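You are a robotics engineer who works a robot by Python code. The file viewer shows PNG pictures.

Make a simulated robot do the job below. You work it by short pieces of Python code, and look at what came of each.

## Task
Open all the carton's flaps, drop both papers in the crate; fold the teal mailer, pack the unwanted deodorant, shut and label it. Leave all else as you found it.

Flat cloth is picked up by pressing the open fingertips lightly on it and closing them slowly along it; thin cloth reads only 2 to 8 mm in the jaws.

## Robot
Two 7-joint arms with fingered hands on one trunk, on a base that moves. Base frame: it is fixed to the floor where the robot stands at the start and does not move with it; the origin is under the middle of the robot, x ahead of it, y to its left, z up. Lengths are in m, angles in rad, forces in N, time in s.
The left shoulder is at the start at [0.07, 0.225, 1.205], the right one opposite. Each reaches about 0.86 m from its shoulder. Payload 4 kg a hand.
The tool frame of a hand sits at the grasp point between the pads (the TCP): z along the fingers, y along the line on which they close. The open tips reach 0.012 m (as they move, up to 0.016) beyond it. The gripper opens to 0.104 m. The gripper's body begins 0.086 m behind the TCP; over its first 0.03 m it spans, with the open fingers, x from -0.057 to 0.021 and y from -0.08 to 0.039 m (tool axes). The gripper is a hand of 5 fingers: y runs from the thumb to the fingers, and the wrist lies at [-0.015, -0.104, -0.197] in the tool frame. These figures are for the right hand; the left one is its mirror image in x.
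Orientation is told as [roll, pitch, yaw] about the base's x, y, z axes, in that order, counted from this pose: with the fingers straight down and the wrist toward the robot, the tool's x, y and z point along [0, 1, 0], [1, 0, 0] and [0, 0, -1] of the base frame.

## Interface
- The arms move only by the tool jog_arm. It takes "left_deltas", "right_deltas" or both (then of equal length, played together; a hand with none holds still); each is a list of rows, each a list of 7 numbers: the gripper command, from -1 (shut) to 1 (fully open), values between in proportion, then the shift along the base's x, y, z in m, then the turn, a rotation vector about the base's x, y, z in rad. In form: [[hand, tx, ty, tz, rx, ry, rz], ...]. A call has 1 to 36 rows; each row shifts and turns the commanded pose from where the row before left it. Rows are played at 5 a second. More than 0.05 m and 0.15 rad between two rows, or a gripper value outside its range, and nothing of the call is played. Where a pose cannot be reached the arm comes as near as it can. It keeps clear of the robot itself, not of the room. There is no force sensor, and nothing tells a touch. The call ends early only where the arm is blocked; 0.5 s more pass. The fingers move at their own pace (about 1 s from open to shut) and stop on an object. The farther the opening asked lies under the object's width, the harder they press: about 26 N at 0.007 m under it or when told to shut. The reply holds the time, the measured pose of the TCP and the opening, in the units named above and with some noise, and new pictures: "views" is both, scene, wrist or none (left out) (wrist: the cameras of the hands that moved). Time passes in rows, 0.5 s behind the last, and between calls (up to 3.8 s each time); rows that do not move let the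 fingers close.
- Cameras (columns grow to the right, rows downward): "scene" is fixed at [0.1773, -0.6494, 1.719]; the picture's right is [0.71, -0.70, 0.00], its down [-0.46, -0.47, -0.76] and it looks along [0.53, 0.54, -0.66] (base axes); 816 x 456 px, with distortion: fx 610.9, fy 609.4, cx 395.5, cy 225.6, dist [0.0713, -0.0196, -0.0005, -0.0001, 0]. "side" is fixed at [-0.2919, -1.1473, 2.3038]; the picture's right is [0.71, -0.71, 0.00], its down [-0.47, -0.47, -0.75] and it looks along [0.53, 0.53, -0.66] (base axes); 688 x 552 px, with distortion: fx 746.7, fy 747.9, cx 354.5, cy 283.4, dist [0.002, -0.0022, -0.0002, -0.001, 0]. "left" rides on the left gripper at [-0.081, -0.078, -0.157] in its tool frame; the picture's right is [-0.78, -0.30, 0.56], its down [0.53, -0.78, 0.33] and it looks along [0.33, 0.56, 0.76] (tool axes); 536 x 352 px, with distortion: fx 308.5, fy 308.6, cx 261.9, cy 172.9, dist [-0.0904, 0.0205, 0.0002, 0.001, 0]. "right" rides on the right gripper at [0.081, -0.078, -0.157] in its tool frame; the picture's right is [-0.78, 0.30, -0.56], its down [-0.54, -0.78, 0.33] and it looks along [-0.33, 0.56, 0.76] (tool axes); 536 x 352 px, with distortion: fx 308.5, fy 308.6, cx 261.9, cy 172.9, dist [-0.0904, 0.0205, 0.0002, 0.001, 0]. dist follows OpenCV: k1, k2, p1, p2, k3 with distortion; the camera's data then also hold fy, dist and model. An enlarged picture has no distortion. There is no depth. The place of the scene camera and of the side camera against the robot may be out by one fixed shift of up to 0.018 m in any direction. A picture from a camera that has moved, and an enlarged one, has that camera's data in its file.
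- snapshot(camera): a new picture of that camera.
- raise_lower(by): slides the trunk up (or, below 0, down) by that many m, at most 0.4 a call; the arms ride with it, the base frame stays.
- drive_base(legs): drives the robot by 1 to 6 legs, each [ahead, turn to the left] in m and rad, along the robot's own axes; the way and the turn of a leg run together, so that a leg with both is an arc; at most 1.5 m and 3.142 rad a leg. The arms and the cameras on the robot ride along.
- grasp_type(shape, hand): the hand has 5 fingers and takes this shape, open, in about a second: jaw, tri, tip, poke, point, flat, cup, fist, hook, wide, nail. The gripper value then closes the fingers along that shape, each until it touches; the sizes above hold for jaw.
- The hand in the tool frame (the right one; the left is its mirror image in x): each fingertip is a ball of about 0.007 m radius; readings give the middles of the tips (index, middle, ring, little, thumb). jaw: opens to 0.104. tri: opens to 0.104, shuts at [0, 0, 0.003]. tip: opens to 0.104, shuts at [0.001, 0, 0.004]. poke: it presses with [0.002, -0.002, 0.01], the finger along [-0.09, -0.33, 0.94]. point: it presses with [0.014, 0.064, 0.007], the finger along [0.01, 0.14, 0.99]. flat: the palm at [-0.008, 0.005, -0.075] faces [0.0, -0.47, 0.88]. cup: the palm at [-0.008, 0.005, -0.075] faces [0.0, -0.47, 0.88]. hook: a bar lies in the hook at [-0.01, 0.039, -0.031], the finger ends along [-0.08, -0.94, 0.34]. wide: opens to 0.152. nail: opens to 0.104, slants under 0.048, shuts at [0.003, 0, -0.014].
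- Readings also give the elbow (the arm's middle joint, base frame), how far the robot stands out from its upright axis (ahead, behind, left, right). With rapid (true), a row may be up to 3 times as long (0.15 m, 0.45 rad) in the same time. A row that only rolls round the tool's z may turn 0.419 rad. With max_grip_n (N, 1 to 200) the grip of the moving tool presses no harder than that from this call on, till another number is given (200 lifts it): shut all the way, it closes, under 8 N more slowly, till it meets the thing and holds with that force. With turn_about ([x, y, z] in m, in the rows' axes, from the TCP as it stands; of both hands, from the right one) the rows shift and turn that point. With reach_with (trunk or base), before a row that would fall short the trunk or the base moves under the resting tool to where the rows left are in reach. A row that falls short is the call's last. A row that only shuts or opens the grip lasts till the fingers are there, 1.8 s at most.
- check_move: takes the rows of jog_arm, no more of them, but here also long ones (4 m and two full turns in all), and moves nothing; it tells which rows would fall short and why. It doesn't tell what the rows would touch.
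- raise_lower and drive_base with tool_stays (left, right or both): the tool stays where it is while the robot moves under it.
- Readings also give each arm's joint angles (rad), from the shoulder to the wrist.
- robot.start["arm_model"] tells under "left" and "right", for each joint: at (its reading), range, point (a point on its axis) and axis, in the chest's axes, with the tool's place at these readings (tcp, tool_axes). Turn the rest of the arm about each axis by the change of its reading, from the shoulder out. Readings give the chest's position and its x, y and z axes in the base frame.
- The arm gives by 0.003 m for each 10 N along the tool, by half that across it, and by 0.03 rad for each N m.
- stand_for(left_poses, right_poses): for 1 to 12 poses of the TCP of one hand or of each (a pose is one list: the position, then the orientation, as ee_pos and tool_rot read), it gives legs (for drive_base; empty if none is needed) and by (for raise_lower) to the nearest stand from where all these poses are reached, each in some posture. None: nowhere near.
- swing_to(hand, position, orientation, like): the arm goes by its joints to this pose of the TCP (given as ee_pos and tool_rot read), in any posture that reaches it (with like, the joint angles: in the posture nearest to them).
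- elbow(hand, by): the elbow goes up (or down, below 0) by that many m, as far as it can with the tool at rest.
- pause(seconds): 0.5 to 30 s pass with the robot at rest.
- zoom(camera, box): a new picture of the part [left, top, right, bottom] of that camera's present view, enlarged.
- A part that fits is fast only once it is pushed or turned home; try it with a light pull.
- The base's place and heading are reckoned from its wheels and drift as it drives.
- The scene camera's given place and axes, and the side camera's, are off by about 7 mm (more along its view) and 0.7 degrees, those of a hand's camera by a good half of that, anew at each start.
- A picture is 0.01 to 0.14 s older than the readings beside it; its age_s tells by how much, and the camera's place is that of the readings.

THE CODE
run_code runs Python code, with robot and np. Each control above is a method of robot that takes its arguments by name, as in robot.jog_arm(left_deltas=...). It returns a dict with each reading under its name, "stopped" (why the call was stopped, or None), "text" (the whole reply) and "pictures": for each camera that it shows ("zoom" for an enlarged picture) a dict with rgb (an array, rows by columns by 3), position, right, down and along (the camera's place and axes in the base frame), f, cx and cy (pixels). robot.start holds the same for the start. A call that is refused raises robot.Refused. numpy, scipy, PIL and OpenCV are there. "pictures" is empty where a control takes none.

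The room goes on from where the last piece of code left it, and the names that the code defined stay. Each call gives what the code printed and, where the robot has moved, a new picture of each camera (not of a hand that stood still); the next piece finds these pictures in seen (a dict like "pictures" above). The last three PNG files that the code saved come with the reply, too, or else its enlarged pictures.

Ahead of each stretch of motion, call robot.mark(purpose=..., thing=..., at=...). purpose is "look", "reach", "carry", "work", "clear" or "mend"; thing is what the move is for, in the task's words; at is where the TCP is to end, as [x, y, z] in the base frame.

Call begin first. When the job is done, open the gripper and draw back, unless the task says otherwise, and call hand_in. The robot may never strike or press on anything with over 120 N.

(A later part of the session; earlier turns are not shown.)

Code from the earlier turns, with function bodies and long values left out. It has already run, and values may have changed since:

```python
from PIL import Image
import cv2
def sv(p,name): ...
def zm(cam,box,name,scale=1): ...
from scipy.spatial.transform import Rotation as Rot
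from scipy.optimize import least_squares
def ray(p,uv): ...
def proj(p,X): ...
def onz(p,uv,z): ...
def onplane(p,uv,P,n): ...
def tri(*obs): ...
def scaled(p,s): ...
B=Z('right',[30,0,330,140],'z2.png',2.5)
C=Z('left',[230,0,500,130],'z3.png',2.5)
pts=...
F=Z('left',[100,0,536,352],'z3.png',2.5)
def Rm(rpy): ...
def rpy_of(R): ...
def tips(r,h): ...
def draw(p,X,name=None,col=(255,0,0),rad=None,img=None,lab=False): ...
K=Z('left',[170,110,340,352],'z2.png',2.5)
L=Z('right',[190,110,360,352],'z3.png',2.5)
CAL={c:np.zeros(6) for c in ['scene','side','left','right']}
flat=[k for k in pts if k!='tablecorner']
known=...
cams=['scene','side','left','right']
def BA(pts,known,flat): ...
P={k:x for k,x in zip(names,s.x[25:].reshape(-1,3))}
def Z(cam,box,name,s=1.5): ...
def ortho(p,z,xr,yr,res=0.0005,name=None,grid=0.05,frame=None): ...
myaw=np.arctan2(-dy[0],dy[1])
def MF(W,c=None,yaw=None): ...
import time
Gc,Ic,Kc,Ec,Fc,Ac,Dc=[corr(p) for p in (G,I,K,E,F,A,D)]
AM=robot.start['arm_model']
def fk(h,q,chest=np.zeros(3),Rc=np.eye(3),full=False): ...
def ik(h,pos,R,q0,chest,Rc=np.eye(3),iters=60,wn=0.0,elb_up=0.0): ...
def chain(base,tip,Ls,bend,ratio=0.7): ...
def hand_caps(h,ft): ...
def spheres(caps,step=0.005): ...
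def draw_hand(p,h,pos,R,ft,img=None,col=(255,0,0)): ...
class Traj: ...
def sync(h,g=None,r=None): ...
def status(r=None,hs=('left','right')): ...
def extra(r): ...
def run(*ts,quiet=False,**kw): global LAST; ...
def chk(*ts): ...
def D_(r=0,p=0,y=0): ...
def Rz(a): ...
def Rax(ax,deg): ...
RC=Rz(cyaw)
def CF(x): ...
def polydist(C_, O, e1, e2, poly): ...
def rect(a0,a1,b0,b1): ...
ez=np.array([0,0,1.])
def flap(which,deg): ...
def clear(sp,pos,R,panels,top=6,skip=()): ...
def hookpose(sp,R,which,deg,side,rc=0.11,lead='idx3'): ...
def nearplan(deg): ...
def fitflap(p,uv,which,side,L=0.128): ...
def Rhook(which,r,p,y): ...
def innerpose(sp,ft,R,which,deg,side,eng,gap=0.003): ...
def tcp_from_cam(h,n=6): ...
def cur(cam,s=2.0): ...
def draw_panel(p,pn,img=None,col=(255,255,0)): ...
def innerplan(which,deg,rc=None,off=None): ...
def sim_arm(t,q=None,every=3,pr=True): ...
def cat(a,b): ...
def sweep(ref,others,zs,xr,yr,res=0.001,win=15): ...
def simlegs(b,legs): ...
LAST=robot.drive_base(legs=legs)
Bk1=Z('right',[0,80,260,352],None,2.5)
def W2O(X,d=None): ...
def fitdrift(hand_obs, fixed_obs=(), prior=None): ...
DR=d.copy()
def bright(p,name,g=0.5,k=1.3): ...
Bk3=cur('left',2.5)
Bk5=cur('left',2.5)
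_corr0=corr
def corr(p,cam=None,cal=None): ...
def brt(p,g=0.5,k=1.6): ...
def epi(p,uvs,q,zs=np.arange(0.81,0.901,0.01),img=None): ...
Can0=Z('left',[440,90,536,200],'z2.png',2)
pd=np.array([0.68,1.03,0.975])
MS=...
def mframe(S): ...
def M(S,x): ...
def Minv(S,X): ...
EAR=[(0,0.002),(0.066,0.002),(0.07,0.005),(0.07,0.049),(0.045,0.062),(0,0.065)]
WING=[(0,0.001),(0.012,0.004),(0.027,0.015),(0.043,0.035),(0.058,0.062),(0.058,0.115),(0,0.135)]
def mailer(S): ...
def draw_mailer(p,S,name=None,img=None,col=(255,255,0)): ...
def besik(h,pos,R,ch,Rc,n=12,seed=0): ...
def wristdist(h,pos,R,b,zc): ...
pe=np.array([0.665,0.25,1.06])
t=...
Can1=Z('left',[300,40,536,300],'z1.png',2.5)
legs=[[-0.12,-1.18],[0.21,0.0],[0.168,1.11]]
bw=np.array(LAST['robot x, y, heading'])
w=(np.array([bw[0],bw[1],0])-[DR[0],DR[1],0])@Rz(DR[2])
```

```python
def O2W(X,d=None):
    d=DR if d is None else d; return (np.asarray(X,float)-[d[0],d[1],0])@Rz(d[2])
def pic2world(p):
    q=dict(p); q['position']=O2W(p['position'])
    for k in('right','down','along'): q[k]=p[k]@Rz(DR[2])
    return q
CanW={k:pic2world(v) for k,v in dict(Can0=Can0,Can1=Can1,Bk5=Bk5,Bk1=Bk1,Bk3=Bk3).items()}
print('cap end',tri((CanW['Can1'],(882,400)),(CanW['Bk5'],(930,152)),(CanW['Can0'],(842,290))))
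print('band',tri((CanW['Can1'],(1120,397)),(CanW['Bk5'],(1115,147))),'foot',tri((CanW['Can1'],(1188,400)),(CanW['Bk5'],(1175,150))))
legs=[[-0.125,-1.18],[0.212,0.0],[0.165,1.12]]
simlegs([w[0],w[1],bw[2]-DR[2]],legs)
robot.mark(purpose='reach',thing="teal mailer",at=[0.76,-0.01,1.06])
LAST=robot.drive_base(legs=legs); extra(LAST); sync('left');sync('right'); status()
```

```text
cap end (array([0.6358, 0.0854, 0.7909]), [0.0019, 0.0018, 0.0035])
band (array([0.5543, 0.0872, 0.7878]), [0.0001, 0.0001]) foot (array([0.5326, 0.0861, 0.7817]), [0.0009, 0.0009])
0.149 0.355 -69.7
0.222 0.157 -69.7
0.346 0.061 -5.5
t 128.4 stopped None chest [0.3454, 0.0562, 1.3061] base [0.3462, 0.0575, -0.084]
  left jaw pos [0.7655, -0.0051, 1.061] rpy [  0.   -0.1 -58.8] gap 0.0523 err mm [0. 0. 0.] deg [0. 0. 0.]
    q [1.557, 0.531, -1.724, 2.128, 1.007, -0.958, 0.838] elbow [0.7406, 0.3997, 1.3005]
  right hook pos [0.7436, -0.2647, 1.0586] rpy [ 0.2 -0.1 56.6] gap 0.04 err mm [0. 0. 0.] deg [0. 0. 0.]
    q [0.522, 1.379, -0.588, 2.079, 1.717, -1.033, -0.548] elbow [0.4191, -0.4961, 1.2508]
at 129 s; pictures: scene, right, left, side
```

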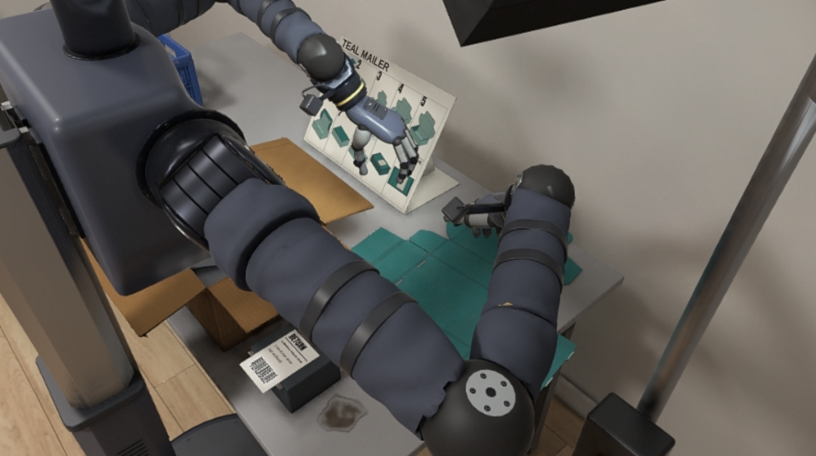

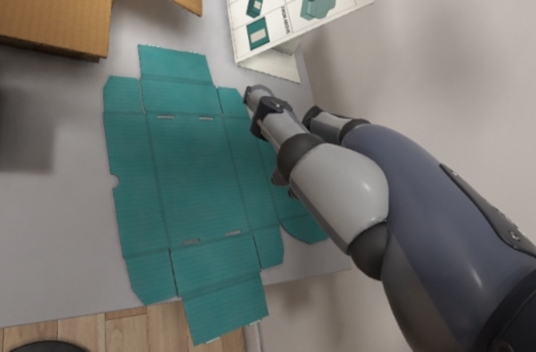

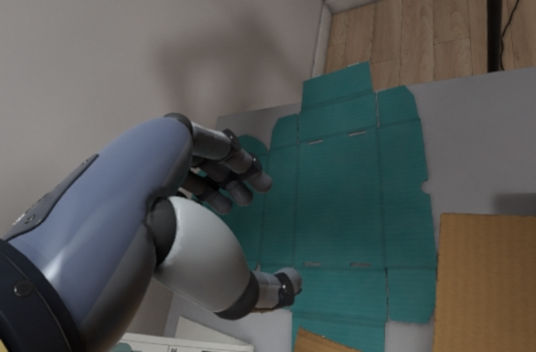

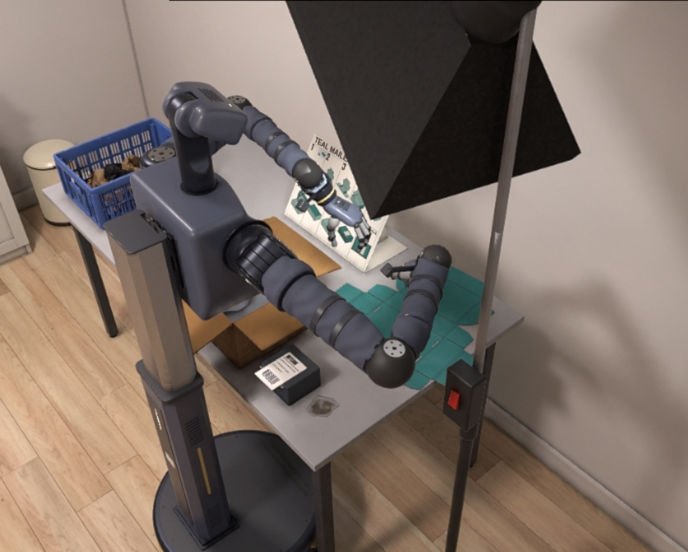

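```python
Ra1=Z('right',[80,30,330,352],None,3.0); La1=Z('left',[255,55,455,352],None,3.0)
DR=np.zeros(3)
names_=[k for k in flat]
im=draw(Ra1,[P[k] for k in names_],lab=True); Image.fromarray(im[:,300:1300]).save('z1.png')
im=draw(La1,[P[k] for k in names_],lab=True); Image.fromarray(im[:,300:1300]).save('z2.png')
print(list(enumerate(names_)), im.shape)
Sq=Z('scene',[330,100,520,250],None,1.7)
im=draw(Sq,tips(LAST,'right'),rad=0.007); im=draw(Sq,tips(LAST,'left'),rad=0.007,img=im); Image.fromarray(im).save('z3.png')
```

```text
[(0, 'notchL'), (1, 'notchR'), (2, 'FRcorner'), (3, 'FRear_tip'), (4, 'FRbase'), (5, 'BRbase'), (6, 'Rin_f'), (7, 'Rin_b'), (8, 'BRear'), (9, 'FLcorner'), (10, 'FLear'), (11, 'FLbase'), (12, 'BLbase'), (13, 'BLear'), (14, 'Lwing'), (15, 'lidBL'), (16, 'Lin_f'), (17, 'Lin_b'), (18, 'Rwing'), (19, 'lidBR'), (20, 'lidFL')] (1053, 1608, 3)
at 135 s; pictures: z1.png, z2.png, z3.png
```

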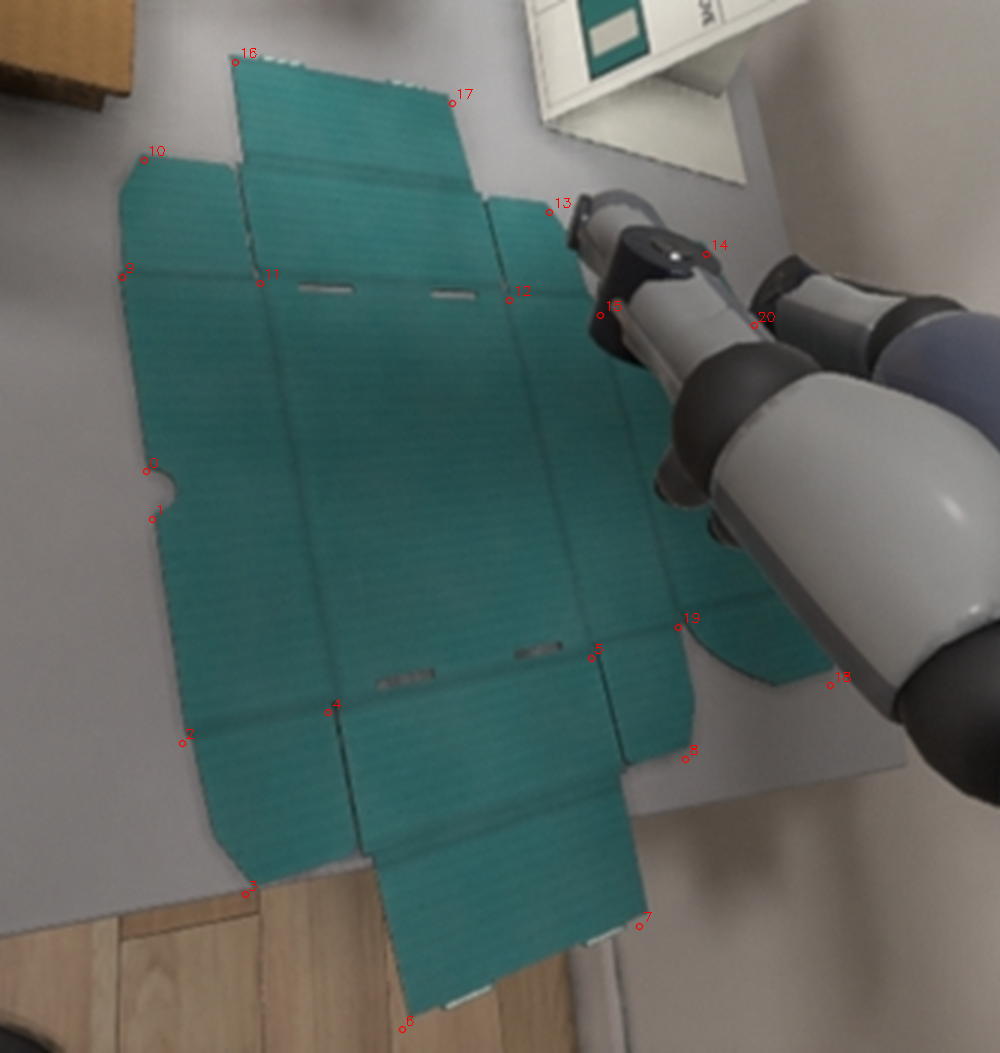

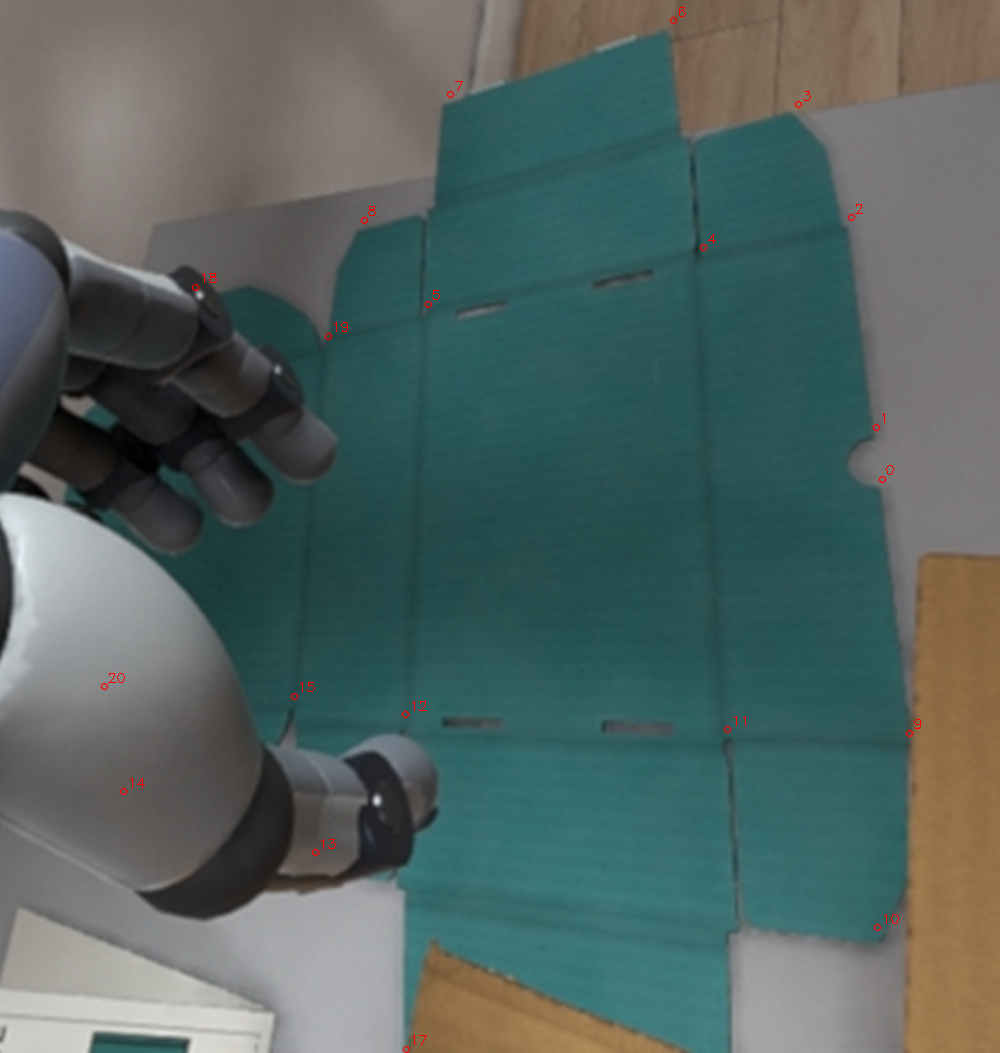

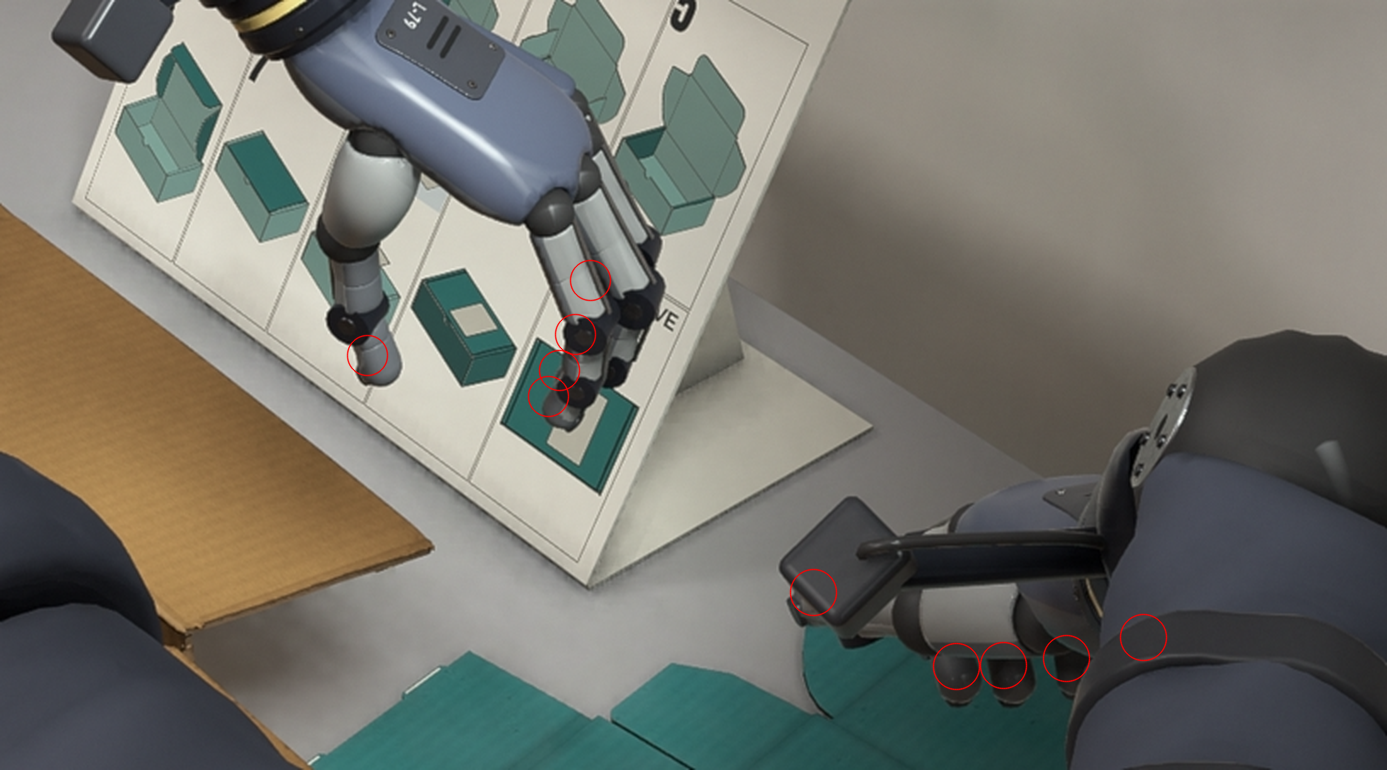

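```python
newR={'notchL':(148,468),'notchR':(155,515),'FRcorner':(191,738),'FRear_tip':(254,885),'FRbase':(335,703),'BRbase':(597,644),'Rin_f':(412,1017),'Rin_b':(647,910),'BRear':(691,744),'FLcorner':(120,275),'FLear':(140,156),'Lin_f':(230,55),'Lin_b':(450,95),'BLear':(547,202),'lidBR':(682,613)}
newL={'notchL':(879,487),'notchR':(873,436),'FRcorner':(847,226),'FRear_tip':(793,113),'Rin_f':(668,30),'Rin_b':(443,105),'BRear':(357,231),'FLear':(881,941),'FLbase':(727,741),'lidBL':(293,709),'tablecorner':(155,226)}
pts2={k:list(v) for k,v in pts.items()}
for k,uv in newR.items(): pts2[k].append((Ra1,(uv[0]+300,uv[1])))
for k,uv in newL.items(): pts2[k].append((La1,(uv[0]+300,uv[1])))
tl2,tr2=tips(LAST,'left'),tips(LAST,'right')
known2=[(Sq,(561,411),tl2[0]),(Sq,(380,367),tl2[4]),(Sq,(958,683),tr2[0]),(Sq,(1010,685),tr2[1])]
names=list(pts2); X0=np.array([P[k] for k in names])
grp={id(B):0,id(L):0,id(C):1,id(F):1,id(K):1,id(Ra1):2,id(La1):3}
def res(v):
    cal={c:v[6*i:6*i+6] for i,c in enumerate(cams)}; zt=v[24]; d=v[25:28]; nz=v[28:52].reshape(4,6); X=v[52:].reshape(-1,3); out=[]; cache={}
    def cp(p,own=False):
        key=(id(p),own)
        if key not in cache:
            c2=dict(cal)
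            if id(p) in grp and not own: c2[p['cam']]=cal[p['cam']]+nz[grp[id(p)]]
            cache[key]=_corr0(p,cal=c2)
        return cache[key]
    def e(q,x,uv,s): return list((proj(q,x)[0]-uv)/q['f']*np.linalg.norm(x-q['position'])/s)
    for k,x in zip(names,X):
        for p,uv in pts2[k]: out+=e(cp(p),W2O(x,d) if (p is Ra1 or p is La1) else x,uv,0.0006)
        if k in flat: out.append((x[2]-zt)/0.0004)
    for p,uv,x in known: out+=e(cp(p,True),x,uv,0.0012)
    for p,uv,x in known2: out+=e(cp(p),O2W(x,d),uv,0.0015)
    for c in cams:
        s=(0.014,0.012) if c in('scene','side') else (0.003,0.006)
        out+=list(cal[c][:3]/s[0])+list(cal[c][3:]/s[1])
    out+=list((nz/np.array([.001]*3+[.002]*3)).ravel())
    return np.array(out)
s=least_squares(res,np.r_[np.concatenate([CAL[c] for c in cams]),0.751,0,0.007,0,np.zeros(24),X0.ravel()],loss='soft_l1',x_scale=0.01)
for i,c in enumerate(cams): print(c,CAL[c],'->',s.x[6*i:6*i+6]); CAL[c]=s.x[6*i:6*i+6]
cov=np.linalg.inv(s.jac.T@s.jac); print('zt',s.x[24],np.sqrt(cov[24,24]),'drift',s.x[25:28],'rms',np.sqrt(np.mean(s.fun**2)),np.abs(s.fun).max()); print(s.x[28:52].reshape(4,6))
DR=s.x[25:28].copy(); P={k:x for k,x in zip(names,s.x[52:].reshape(-1,3))}
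PO={k:W2O(x) for k,x in P.items()}
mc=(PO['FRbase']+PO['BRbase']+PO['FLbase']+PO['BLbase'])/4
dy=(PO['FLbase']+PO['BLbase']-PO['FRbase']-PO['BRbase']); myaw=np.arctan2(-dy[0],dy[1]); print(mc,np.degrees(myaw))
Rc_=corr(Ra1); Lc_=corr(La1)
print('edge',[onz(Rc_,(u+300,v),0.749) for u,v in [(0,937),(200,897),(700,803),(905,764)]],[onz(Lc_,(u+300,v),0.749) for u,v in [(995,83),(700,133),(430,180),(155,226)]])
```

```text
scene [-0.0076  0.0018  0.0045 -0.019   0.003  -0.0074] -> [-0.0098  0.0037  0.0029 -0.0166  0.0051 -0.009 ]
side [-0.0015 -0.0032  0.0141 -0.0045 -0.0149  0.0029] -> [-0.0065  0.0011  0.012  -0.0019 -0.0123  0.0014]
left [-0.002   0.0009  0.0013  0.0054  0.0022  0.0003] -> [-0.0018  0.0005  0.0005  0.0041  0.0001 -0.0022]
right [ 0.0006 -0.0023  0.0005 -0.0055 -0.0071 -0.0001] -> [ 0.0011 -0.002   0.001  -0.0037 -0.0079  0.0023]
zt 0.7518955638824617 0.0014306819795341659 drift [-0.0007 -0.0064  0.0151] rms 0.5688663077255626 2.457366895149394
[[ 0.0004 -0.0001 -0.0001  0.0009  0.0004 -0.0008]
 [ 0.      0.0001 -0.0002  0.0019  0.0007  0.0004]
 [ 0.0005 -0.0011  0.0003 -0.0007 -0.0003  0.0011]
 [-0.0004 -0.     -0.     -0.0011 -0.001  -0.0008]]
[ 0.8529 -0.1174  0.7519] 4.835493509350669
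edge [array([ 0.6523, -0.3077,  0.749 ]), array([ 0.7227, -0.3098,  0.749 ]), array([ 0.9922, -0.3212,  0.749 ]), array([ 1.1727, -0.3285,  0.749 ])] [array([ 0.6615, -0.3053,  0.749 ]), array([ 0.7879, -0.3108,  0.749 ]), array([ 0.9454, -0.3168,  0.749 ]), array([ 1.1741, -0.3272,  0.749 ])]
at 135 s; pictures: none, as the robot has not moved
```

```python
ZT=0.750
MS.update(cx=mc[0]-0.0005,cy=mc[1],yaw=np.degrees(myaw),z=0.751)
def edge_y(x): return -0.3065-0.0415*(x-0.655)
ex,ey=np.eye(3)[:2]
def pn2o(pn): O,e1,e2,poly=pn; Rr=Rz(DR[2]); return (W2O(O),Rr@e1,Rr@e2,poly)
TABLE=[(0.385,edge_y(0.385)),(1.174,edge_y(1.174)),(1.24,1.25),(0.45,1.28)]
def make_env():
    E_={'flapR':pn2o(flap('right',196)),'flapFar':pn2o(flap('far',191)),'flapN':pn2o(flap('near',198))}
    E_['cartR']=pn2o((CF([0,-0.165,0]),RC@ex,ez,rect(-0.127,0.127,-0.175,0))); E_['cartF']=pn2o((CF([0.127,0,0]),RC@ey,ez,rect(-0.165,0.165,-0.175,0)))
    E_['cartN']=pn2o((CF([-0.127,0,0]),RC@ey,ez,rect(-0.165,0.165,-0.175,0)))
    E_['disp']=pn2o((np.array([0.5,-0.053,0.825]),RC@ex,RC@ey,rect(-0.078,0.066,-0.06,0.06)))
    E_['dispB']=pn2o((np.array([0.565,-0.057,0.825]),RC@ey,ez,rect(-0.06,0.06,-0.075,0)))
    return E_
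ENV=make_env()
def inpoly_depth(Pp,poly):
    poly=np.array(poly,float); a,b=Pp.T; dm=np.full(len(Pp),1e9); ins=np.zeros(len(Pp),bool)
    for i in range(len(poly)):
        p,q=poly[i],poly[(i+1)%len(poly)]; e=q-p; t=np.clip((Pp-p)@e/(e@e),0,1); dm=np.minimum(dm,np.linalg.norm(Pp-p-t[:,None]*e,axis=1))
        if p[1]!=q[1]: ins^=((p[1]>b)!=(q[1]>b))&(a<(q[0]-p[0])*(b-p[1])/(q[1]-p[1])+p[0])
    return np.where(ins,dm,-dm)
def table_d(Wd):
    dep=inpoly_depth(Wd[:,:2],TABLE); h=np.abs(Wd[:,2]-(ZT-0.0125))-0.0125
    return np.where((dep>0)&(h<0),-np.minimum(dep,-h),np.hypot(np.maximum(-dep,0),np.maximum(h,0)))
def pan_d(Wd,pn):
    O,e1,e2,poly=pn; d=Wd-O; h=d@np.cross(e1,e2); dep=inpoly_depth(np.stack([d@e1,d@e2],1),poly)
    return np.hypot(np.maximum(-dep,0),h)-0.001,h,dep
def pole_d(Wd): return np.hypot(Wd[:,0]-0.585,Wd[:,1]+0.565)-np.where(np.abs(Wd[:,2]-1.065)<0.13,0.05,0.013)
def jawft(h,g):
    o=np.array([[0.006,0.059,0.003],[-0.011,0.059,0.004],[-0.028,0.06,0],[-0.043,0.057,-0.019],[0,-0.06,0.002]]); c=np.array([[0.006,0.007,0.004],[-0.011,0.007,0.004],[-0.027,0.008,0],[-0.042,0.01,-0.012],[0,-0.008,0.003]])
    f=c+(o-c)*(g+1)/2
    return f*[-1,1,1] if h=='left' else f
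_spc={}
def SP(h,g):
    k=(h,round(g,2))
    if k not in _spc: _spc[k]=spheres(hand_caps(h,jawft(h,k[1])))
    return _spc[k]
def clr(sp,pos,R,S=None,top=6,other=None,env=True,skip=()):
    C_,r_,n_=sp; Wd=pos+C_@R.T; out=[]; items={}
    pans=dict(mailer(S)) if S else {}
    if env: pans.update(ENV)
    for nm,pn in pans.items():
        d,hh,dep=pan_d(Wd,pn); items[nm]=(d-r_,hh)
    items['table']=(table_d(Wd)-r_,r_); items['pole']=(pole_d(Wd)-r_,r_)
    if other is not None:
        (C2,r2,_),p2,R2=other; W2=p2+C2@R2.T; items['other']=((np.linalg.norm(Wd[:,None]-W2[None],axis=2)-r2).min(1)-r_,r_)
    for nm,(d,hh) in items.items():
        if nm in skip or d.min()>0.04: continue
        for part in set(n_[d<0.04]):
            m=n_==part; i=np.argmin(d[m]); out.append((round(float(d[m][i])*1000,1),nm,str(part)+('+' if hh[m][i]>0 else '-')))
    out.sort(); return ' | '.join('%s %s %s'%o for o in out[:top])
def shoulder(h,zc=None):
    ch=np.array(LAST['chest position']).copy(); Rc=np.array(LAST['chest axes']).T
    if zc: ch[2]=zc
    return ch+Rc@[0.07,0.225 if h=='left' else -0.225,0]
def wrist(h,pos,R): return pos+R@[0.015 if h=='left' else -0.015,-0.104,-0.197]
def mR(S,r=0,p=0,y=0): return mframe(S)[1]@D_(r,p,y)
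# simple renderer
def render(S,hands,name,views=((-60,30),(0,89.9),(-90,5),(180,5)),c=None,size=520,half=0.26,extra_pans=True):
    c=np.array([S['cx'],S['cy'],0.82]) if c is None else np.array(c); ims=[]
    for az,el in views:
        a,e=np.radians([az,el]); fw=-np.array([np.cos(a)*np.cos(e),np.sin(a)*np.cos(e),np.sin(e)])
        if el>89: fw=np.array([0.002,0,-1.]); fw/=np.linalg.norm(fw)
        rt=np.cross(fw,ez); rt/=np.linalg.norm(rt); dn=np.cross(fw,rt); k=size/2/half
        P2=lambda X:(np.stack([(X-c)@rt,(X-c)@dn],-1)*k+size/2)
        im=np.full((size,size,3),255,np.uint8); zb=np.full((size,size),1e9); yy,xx=np.mgrid[:size,:size]; sx=(xx-size/2)/k; sy=(yy-size/2)/k
        pans=[(pn,(40,150,150)) for pn in mailer(S).values()]+[((np.array([0,0,ZT-0.001]),ex,ey,TABLE),(205,205,205))]+([(pn,(200,160,100)) for pn in ENV.values()] if extra_pans else [])
        for (O,e1,e2,poly),col in pans:
            V=np.array([O+a_*e1+b_*e2 for a_,b_ in poly]); m=np.zeros((size,size),np.uint8); pp=np.clip(P2(V),-5000,5000).round().astype(np.int32); cv2.fillPoly(m,[pp],1); cv2.polylines(m,[pp],True,2)
            n=np.cross(e1,e2); den=n@fw
            dz=((O-c)@n-sx*(rt@n)-sy*(dn@n))/den if abs(den)>0.02 else np.full((size,size),(V.mean(0)-c)@fw)
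            dz=np.clip(dz,((V-c)@fw).min(),((V-c)@fw).max()); ok=(m>0)&(dz<zb); sh=0.6+0.4*abs(n@np.array([-.3,-.4,.87])); im[ok]=np.array(col)*sh*(1.3 if den<0 and col[0]==40 else 1); im[ok&(m==2)]=0; zb[ok]=dz[ok]
        for (C_,r_,n_),pos,R in hands:
            Wd=pos+C_@R.T
            for x,r,nm in zip(Wd,r_,n_):
                u,v=P2(x); rr=r*k; x0,x1,y0,y1=[int(np.clip(q,0,size)) for q in (u-rr-1,u+rr+2,v-rr-1,v+rr+2)]
                if x1<=x0 or y1<=y0: continue
                d2=1-((xx[y0:y1,x0:x1]-u)**2+(yy[y0:y1,x0:x1]-v)**2)/rr**2; hz=np.sqrt(d2.clip(0)); dz=(x-c)@fw-hz*r; ok=(d2>0)&(dz<zb[y0:y1,x0:x1])
                col=np.array((230,60,60) if nm.startswith('idx') else (60,60,230) if nm.startswith('th') else (150,150,160)); im[y0:y1,x0:x1][ok]=(col*(0.45+0.55*hz[ok,None])); zb[y0:y1,x0:x1][ok]=dz[ok]
        ims.append(im)
    im=np.hstack(ims)
    if name: Image.fromarray(im).save(name)
    return im
S1=dict(MS,cx=0.76,cy=edge_y(0.76)+0.1125-0.015,yaw=-2.4); print(S1['cy'])
def opt_pose(h,g,S,tipW,lead,R_init,R_ref,zc,soft=(),free=(),other=None,wref=0.3,dmax=0.615,sp=None,tipl=None):
    sp=sp or SP(h,g); C_,r_,n_=sp; tip=C_[n_==lead][-1] if tipl is None else tipl; pans=mailer(S); sh=shoulder(h,zc)
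    near={k:v for k,v in {**pans,**ENV}.items() if k not in free}
    def res(x):
        R=Rot.from_rotvec(x).as_matrix()@R_init; pos=tipW-R@tip; Wd=pos+C_@R.T; out=[]
        for nm,pn in act.items():
            d,hh,dep=pan_d(Wd,pn); mg=0.001 if nm in soft else 0.005
            pen=np.maximum(mg-(d-r_),0)*(1+np.clip(dep,0,0.05)/0.01); pen[n_==lead]*=0.2; out.append(pen*(60 if nm in soft else 200))
        out.append(np.maximum(0.004-(table_d(Wd)-r_),0)*300); out.append(np.maximum(0.04-(pole_d(Wd)-r_),0)*50)
        if other is not None:
            (C2,r2,_),p2,R2=other; W2=(p2+C2@R2.T)[::2]; out.append(np.maximum(0.012-((np.linalg.norm(Wd[:,None]-W2[None],axis=2)-r2[::2]).min(1)-r_),0)*100)
        out.append([max(np.linalg.norm(wrist(h,pos,R)-sh)-dmax,0)*150]); out.append(Rot.from_matrix(R@R_ref.T).as_rotvec()*wref)
        return np.concatenate(out)
    W0=tipW+(C_-tip)@R_init.T; act={k:v for k,v in near.items() if (pan_d(W0,v)[0]-r_).min()<0.08}
    s=least_squares(res,np.zeros(3),max_nfev=40,diff_step=None); R=Rot.from_rotvec(s.x).as_matrix()@R_init
    return tipW-R@tip,R,s.cost
def ptip(S,panel,r,side,off):
    O,e1,e2,_=mailer(S)[panel]; return O+e1*r+side-np.cross(e1,e2)*off
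Vv=mframe(S1)[1][:,1]
t0=time.time()
for th,r,v,off in [(0,0.076,-0.110,0.014),(45,0.066,-0.098,0.009),(115,0.055,-0.095,0.009)]:
    S=dict(S1,F=90,B=th); tw=ptip(S,'B',r,Vv*v,off); out=[]
    for g in (1,):
      for ro in (30,60,85):
        for pi_ in (-10,25,55):
          for ya in (0,30):
            Ri=mframe(S1)[1]@Rz(np.radians(ya))@Rax([0,1,0],pi_)@D_(ro,0,0)
            p,R,c=opt_pose('right',g,S,tw,'idx3',Ri,Ri,1.24,soft=('eBR','wR'),wref=0.1); out.append((c,g,p,R))
    out.sort(key=lambda x:x[0])
    for c,g,p,R in out[:5]: print(th,round(c,3),g,np.degrees(rpy_of(R)).round(),round(np.linalg.norm(wrist('right',p,R)-shoulder('right',1.24)),3),clr(SP('right',g),p,R,S,5))
print(time.time()-t0)
```

```text
-0.21335750000000003
0 0.453 1 [57. 26. -4.] 0.616 -6.6 wR idx2- | -4.5 wR idx3- | -1.4 eBR ring1- | 0.1 eBR mid1+ | 0.4 eBR idx2-
0 0.454 1 [57. 26. -4.] 0.616 -6.6 wR idx2- | -4.5 wR idx3- | -1.4 eBR ring1- | 0.1 eBR mid1+ | 0.4 eBR idx2-
0 0.454 1 [57. 26. -4.] 0.616 -6.6 wR idx2- | -4.5 wR idx3- | -1.5 eBR ring1- | 0.1 eBR mid1+ | 0.4 eBR idx2-
0 0.454 1 [57. 26. -4.] 0.616 -6.6 wR idx2- | -4.5 wR idx3- | -1.5 eBR ring1- | 0.1 eBR mid1+ | 0.4 eBR idx2-
0 0.454 1 [57. 26. -4.] 0.616 -6.6 wR idx2- | -4.5 wR idx3- | -1.4 eBR ring1- | 0.1 eBR mid1+ | 0.4 eBR idx2-
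45 6.422 1 [64. 30.  9.] 0.617 -9.3 wR idx2- | -5.1 wR idx1+ | -4.5 wR idx3- | -3.8 eBR lit1- | -3.0 B idx2-
45 6.422 1 [64. 30.  9.] 0.617 -9.3 wR idx2- | -5.1 wR idx1+ | -4.5 wR idx3- | -3.8 eBR lit1- | -3.0 B idx2-
45 6.422 1 [64. 30.  9.] 0.617 -9.3 wR idx2- | -5.1 wR idx1+ | -4.5 wR idx3- | -3.8 eBR lit1- | -3.0 B idx2-
45 6.423 1 [64. 30.  9.] 0.617 -9.3 wR idx2- | -5.1 wR idx1+ | -4.5 wR idx3- | -3.8 eBR lit1- | -3.0 B idx2-
45 6.423 1 [64. 30.  9.] 0.617 -9.3 wR idx2- | -5.1 wR idx1+ | -4.5 wR idx3- | -3.8 eBR lit1- | -3.0 B idx2-
115 0.07 1 [34. 45. 56.] 0.602 1.0 B idx3- | 2.8 wR th3- | 5.0 B mid3- | 5.7 eBR mid3- | 7.8 lid idx3-
115 0.073 1 [38. 38. 62.] 0.615 1.0 B idx3- | 5.0 B mid3- | 6.2 eBR mid3- | 7.8 lid idx3- | 11.2 wR idx3-
115 0.074 1 [38. 25. 59.] 0.615 1.0 B idx3- | 5.0 B mid3- | 6.9 eBR mid3- | 7.8 lid idx3- | 10.9 wR idx3-
115 0.075 1 [38. 26. 60.] 0.615 1.0 B idx3- | 5.0 B mid3- | 6.8 eBR mid3- | 7.8 lid idx3- | 11.0 wR idx3-
115 0.077 1 [31. 36. 52.] 0.585 1.0 B idx3- | 1.0 wR th2- | 1.7 wR th3- | 5.0 B mid3- | 5.8 eBR mid3-
21.047178268432617
at 135 s; pictures: none, as the robot has not moved
```

```python
S1=dict(MS,cx=0.755,cy=edge_y(0.755)+0.1125-0.013,yaw=-2.4); Uu,Vv,_=mframe(S1)[1].T; ZC=1.19
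gB=0.5
def Rback(ro,pi_,ya,S=None): return mframe(S or S1)[1]@Rz(np.radians(ya))@Rax([0,1,0],pi_)@D_(ro,0,0)
def ear_angle(sp,p,R,S,ear):
    C_,r_,n_=sp; Wd=p+C_@R.T
    for a in range(0,130,2):
        if (pan_d(Wd,mailer(dict(S,**{ear:a}))[ear])[0]-r_).min()>0: return a
Lh=(SP('left',-0.5),M(S1,[-0.03,0.025,0.011]),mR(S1,0,0,-60))
Rp_=Rback(45,20,0); ims=[]
for th,r,v,off in [(0,0.042,-0.112,0.018),(15,0.042,-0.106,0.016),(30,0.042,-0.100,0.013),(45,0.042,-0.097,0.011),(60,0.042,-0.096,0.009),(80,0.043,-0.096,0.009),(100,0.045,-0.096,0.009),(118,0.045,-0.096,0.009)]:
    S=dict(S1,F=90,B=th); tw=ptip(S,'B',r,Vv*v,off)
    p,R,c=opt_pose('right',gB,S,tw,'idx3',Rp_,Rp_,ZC,soft=('wR',),free=('eBR',),wref=0.5,other=Lh,dmax=0.61); Rp_=R
    ea=ear_angle(SP('right',gB),p,R,S,'eBR')
    print(th,round(c,3),np.degrees(rpy_of(R)).round(),'ear',ea,round(np.linalg.norm(wrist('right',p,R)-shoulder('right',ZC)),3),clr(SP('right',gB),p,R,S,5,other=Lh,skip=('eBR',)))
    if th in(0,45,118): ims.append(render(dict(S,eBR=ea or 0),[(SP('right',gB),p,R),Lh],None,views=((-50,25),(0,89.9),(-92,5)),size=440,c=M(S1,[0.05,-0.1,0.07]),half=0.24))
Image.fromarray(np.vstack(ims)).save('z1.png')
print(clr(*Lh,dict(S1,F=90,B=118),6))
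```

```text
0 0.002 [52. 22. -2.] ear 46 0.571 4.9 B idx2- | 5.0 R th3+ | 5.0 base th3+ | 5.6 table idx3+ | 6.4 B idx3-
15 0.909 [60. 35. -8.] ear 40 0.57 -0.4 table idx3+ | 5.0 B idx2- | 5.0 R2 palm+ | 6.2 B idx3- | 6.5 table mid3+
30 0.023 [54. 50.  1.] ear 6 0.608 0.3 wR idx1- | 3.8 table idx3+ | 3.8 table mid3+ | 3.9 wR palm+ | 5.0 B idx2-
45 0.026 [62. 42. 10.] ear 0 0.61 1.0 wR palm- | 3.0 B idx3- | 3.9 wR idx1- | 5.0 B mid3- | 6.4 B idx2-
60 0.13 [61. 26. 19.] ear 0 0.61 0.9 wR palm- | 1.0 B idx3- | 4.9 B mid3- | 4.9 wR idx1- | 6.1 B idx2-
80 0.112 [54. 16. 30.] ear 0 0.61 1.0 B idx3- | 4.9 B mid3- | 8.5 wR palm- | 9.3 B idx2- | 12.7 B ring3-
100 0.104 [46.  9. 40.] ear 0 0.603 1.0 B idx3- | 5.0 B mid3- | 10.6 wR th1- | 12.0 B idx2- | 13.2 B ring3-
118 0.099 [34.  5. 47.] ear 0 0.577 1.0 B idx3- | 5.0 B mid3- | 10.2 wR th1- | 13.4 B idx2- | 13.4 B ring3-
-11.7 lid palm+ | -8.6 tuck wrist+ | -7.7 lid lit1+ | -4.9 lid collar+ | -4.8 tuck collar+ | -3.5 wL collar+
at 135 s; pictures: z1.png
```

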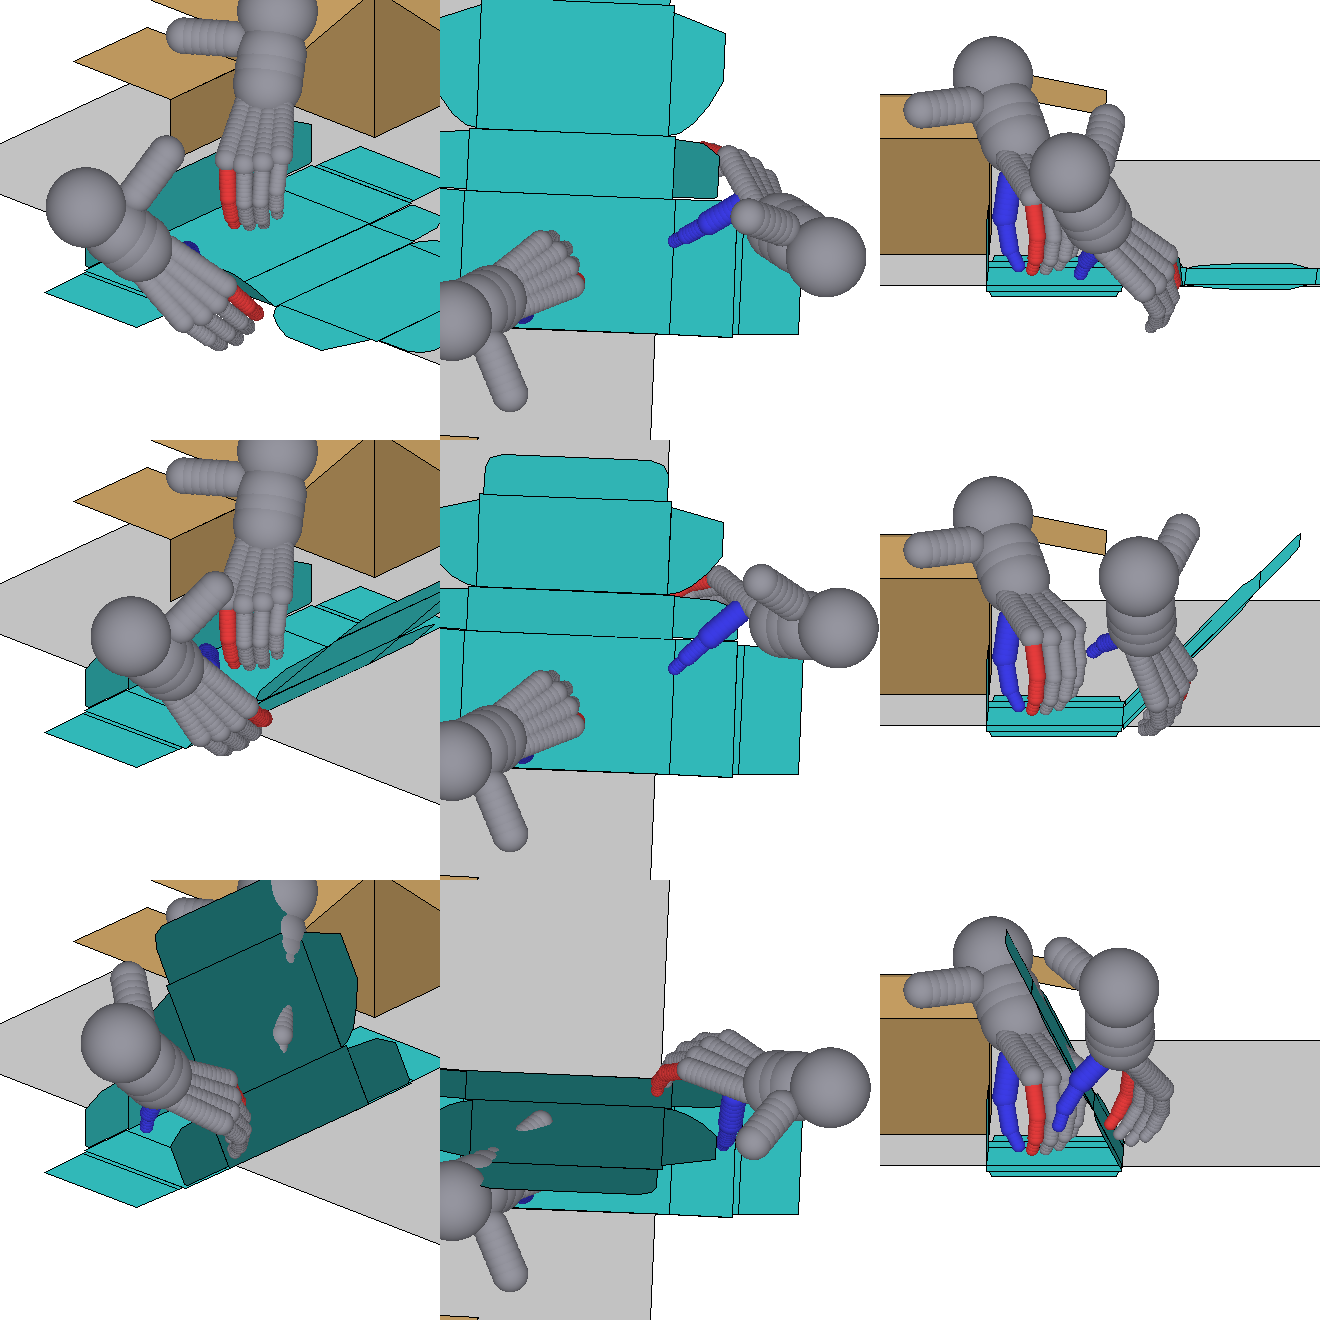

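```python
def holdpose(S,u,v,yaw,g,press=0.002,pitch=0,roll=0): return (SP('left',g),M(S,[u,v,0.001+0.0105-press]),mR(S,roll,pitch,yaw))
Lh=holdpose(S1,0.008,0.0,-60,0.0)
print(clr(*Lh,dict(S1,F=120),8,skip=('base','table')))
gF=1.0
def frontplan(S0_,th):
    S=dict(S0_,F=th); V_=mframe(S)[1][:,1]
    r=np.interp(th,[0,20,45,60],[0.056,0.055,0.054,0.052]); off=np.interp(th,[0,20,45,60],[0.021,0.015,0.010,0.009]); v=np.interp(th,[0,12,35,60],[-0.112,-0.111,-0.100,-0.085])
    R=mR(S,np.interp(th,[0,30,70],[18,15,3]),np.interp(th,[0,30,70,110],[-25,-20,-3,3]),np.interp(th,[0,30,70],[22,20,5]))
    return ptip(S,'F',r,V_*v,off)-R@jawft('right',gF)[0],R,S
for th in (0,10,20,30,45,60,80,100,118):
    p,R,S=frontplan(S1,th); print(th,p,round(np.linalg.norm(wrist('right',p,R)-shoulder('right',ZC)),3),clr(SP('right',gF),p,R,S,6,other=Lh))
p,R,S=frontplan(S1,0); print(clr(SP('right',gF),p-Uu*0.03-ez*0.003,R,S,6))
```

```text
4.5 F th1+ | 8.0 F th2+ | 18.9 B ring3+ | 19.9 B lit3+ | 20.7 B ring2+ | 27.1 F th3+ | 29.9 B lit2+ | 30.6 B mid2+
0 [ 0.5719 -0.3419  0.706 ] 0.47 -8.9 eFR mid2+ | -8.8 eFR lit2- | -8.3 eFR ring2+ | -5.9 eFR ring1+ | -2.9 eFR idx2- | -2.9 eFR mid1+
10 [ 0.5692 -0.3407  0.7206] 0.449 -9.6 eFR ring2- | -9.1 eFR lit2- | -9.1 eFR mid2+ | -7.3 eFR lit3- | -2.4 eFR idx2- | -2.2 eFR ring1+
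20 [ 0.5694 -0.3363  0.7351] 0.427 -9.2 eFR mid2+ | -8.6 eFR ring2+ | -7.9 eFR lit3- | -5.8 eFR lit2+ | -4.2 eFR ring3- | -3.6 F idx2-
30 [ 0.5717 -0.3313  0.7481] 0.406 -9.4 eFR mid2- | -9.4 eFR ring2- | -7.8 eFR lit3+ | -7.6 eFR ring3- | -5.4 eFR mid3- | -3.4 F idx2-
45 [ 0.5767 -0.3184  0.77  ] 0.346 -9.7 eFR mid2- | -9.4 F mid2- | -7.9 eFR mid3- | -7.6 F mid3- | -7.0 eFR ring3- | -6.8 eFR ring2+
60 [ 0.586  -0.3043  0.7864] 0.295 -9.6 F mid2- | -8.2 eFR ring2+ | -7.7 eFR ring3+ | -6.9 F mid3- | -5.4 eFR lit3+ | -1.7 F idx2-
80 [ 0.6009 -0.301   0.8018] 0.269 -4.8 F mid2- | -4.5 eFR ring2- | -4.1 eFR ring3- | -3.0 F mid3- | -1.6 F ring2- | 0.1 F ring3-
100 [ 0.6191 -0.3018  0.808 ] 0.272 -2.7 eFR ring3- | -0.7 F mid3- | -0.6 F mid2- | 0.1 eFR ring2- | 0.3 F ring3- | 1.0 F idx3-
118 [ 0.6355 -0.3025  0.8069] 0.282 -2.0 eFR ring3- | -1.1 F mid3- | 0.8 F ring3- | 1.0 F idx3- | 3.5 F mid2- | 4.5 eFR ring2-
5.5 table idx3+ | 9.9 eFR ring2- | 11.2 table idx2+ | 11.9 eFR lit2- | 12.6 eFR lit3- | 13.0 eFR ring3-
at 135 s; pictures: none, as the robot has not moved
```

```python
def frontkeys(S0_,Lh,g=1.0,verbose=True):
    Rprev=Rback(30,-25,8,S0_); out=[]; V_=mframe(S0_)[1][:,1]
    for th in (0,10,20,30,45,60,80,100,118):
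        S=dict(S0_,F=th)
        r=np.interp(th,[0,20,45,60],[0.057,0.056,0.055,0.053]); off=np.interp(th,[0,20,45,60],[0.021,0.016,0.011,0.009]); v=np.interp(th,[0,15,35,60],[-0.113,-0.112,-0.104,-0.096])
        ref=Rback(np.interp(th,[0,118],[30,30]),np.interp(th,[0,118],[-25,-5]),np.interp(th,[0,60,118],[8,3,-3]),S0_)
        p,R,c=opt_pose('right',g,S,ptip(S,'F',r,V_*v,off),'idx3',Rprev,ref,ZC,soft=('eFR',),wref=1.0,other=Lh); Rprev=R; out.append((th,p,R))
        if verbose: print(th,round(c,3),p,np.degrees(rpy_of(R)).round(),round(np.linalg.norm(wrist('right',p,R)-shoulder('right',ZC)),3),clr(SP('right',g),p,R,S,6,other=Lh))
    return out
Lh=holdpose(S1,0.014,0.0,-60,0.0)
FK=frontkeys(S1,Lh)
ims=[render(dict(S1,F=th),[(SP('right',1.0),p,R),Lh],None,views=((-140,25),(0,89.9),(-92,5)),size=440,c=M(S1,[-0.12,-0.1,0.05]),half=0.24) for th,p,R in (FK[0],FK[4],FK[-1])]
Image.fromarray(np.vstack(ims)).save('z1.png')
```

```text
0 0.017 [ 0.5688 -0.322   0.6991] [ 37. -30.  -4.] 0.494 0.4 eFR mid2- | 1.0 eFR mid1- | 2.9 eFR idx2- | 5.3 eFR idx3- | 5.5 F idx2- | 6.5 eFR ring1-
10 0.016 [ 0.5666 -0.3225  0.7125] [ 38. -29.  -2.] 0.485 0.2 eFR mid2- | 1.9 eFR mid1- | 3.1 eFR idx2- | 4.9 F idx2- | 4.9 eFR idx3- | 5.9 eFR ring2-
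20 0.033 [ 0.5693 -0.3216  0.7223] [ 40. -32.  -0.] 0.495 0.8 eFR mid2- | 2.7 eFR mid1- | 3.6 eFR idx2- | 4.6 F idx2- | 4.7 table idx3+ | 5.4 eFR idx3-
30 0.056 [ 0.5743 -0.314   0.7308] [ 39. -36.  -5.] 0.48 2.7 eFR mid2- | 4.5 F idx2- | 5.1 eFR idx2- | 5.6 eFR mid3- | 6.0 F idx3- | 6.1 eFR idx3-
45 0.079 [ 0.5826 -0.3104  0.7468] [ 35. -36.  -4.] 0.457 0.7 eFR mid2- | 2.5 eFR mid3- | 2.5 eFR ring2- | 3.0 F idx3- | 4.0 table th3+ | 4.3 eFR ring3-
60 2.769 [ 0.6082 -0.311   0.7449] [  8. -56.   3.] 0.464 -3.7 eFR ring3- | -1.9 F mid3- | -1.9 eFR mid3- | 1.0 F idx3- | 2.1 eFR ring2- | 2.6 eFR mid2-
80 0.141 [ 0.6014 -0.2924  0.7922] [ 32.  -9. -17.] 0.325 1.0 F idx3- | 4.2 eFR mid2- | 4.8 F mid3- | 4.9 F mid2- | 5.1 eFR mid3- | 5.9 F idx2-
100 0.164 [ 0.6202 -0.2881  0.8054] [ 25.   0. -22.] 0.283 1.0 F idx3- | 4.6 F mid3- | 4.8 eFR mid3- | 6.9 eFR mid2- | 7.3 F mid2- | 8.4 F idx2-
118 0.203 [ 0.6384 -0.2845  0.8076] [ 16.   4. -26.] 0.265 1.0 F idx3- | 4.5 F mid3- | 4.6 eFR mid3- | 9.6 eFR ring3- | 10.1 eFR mid2- | 10.2 F mid2-
at 135 s; pictures: z1.png
```

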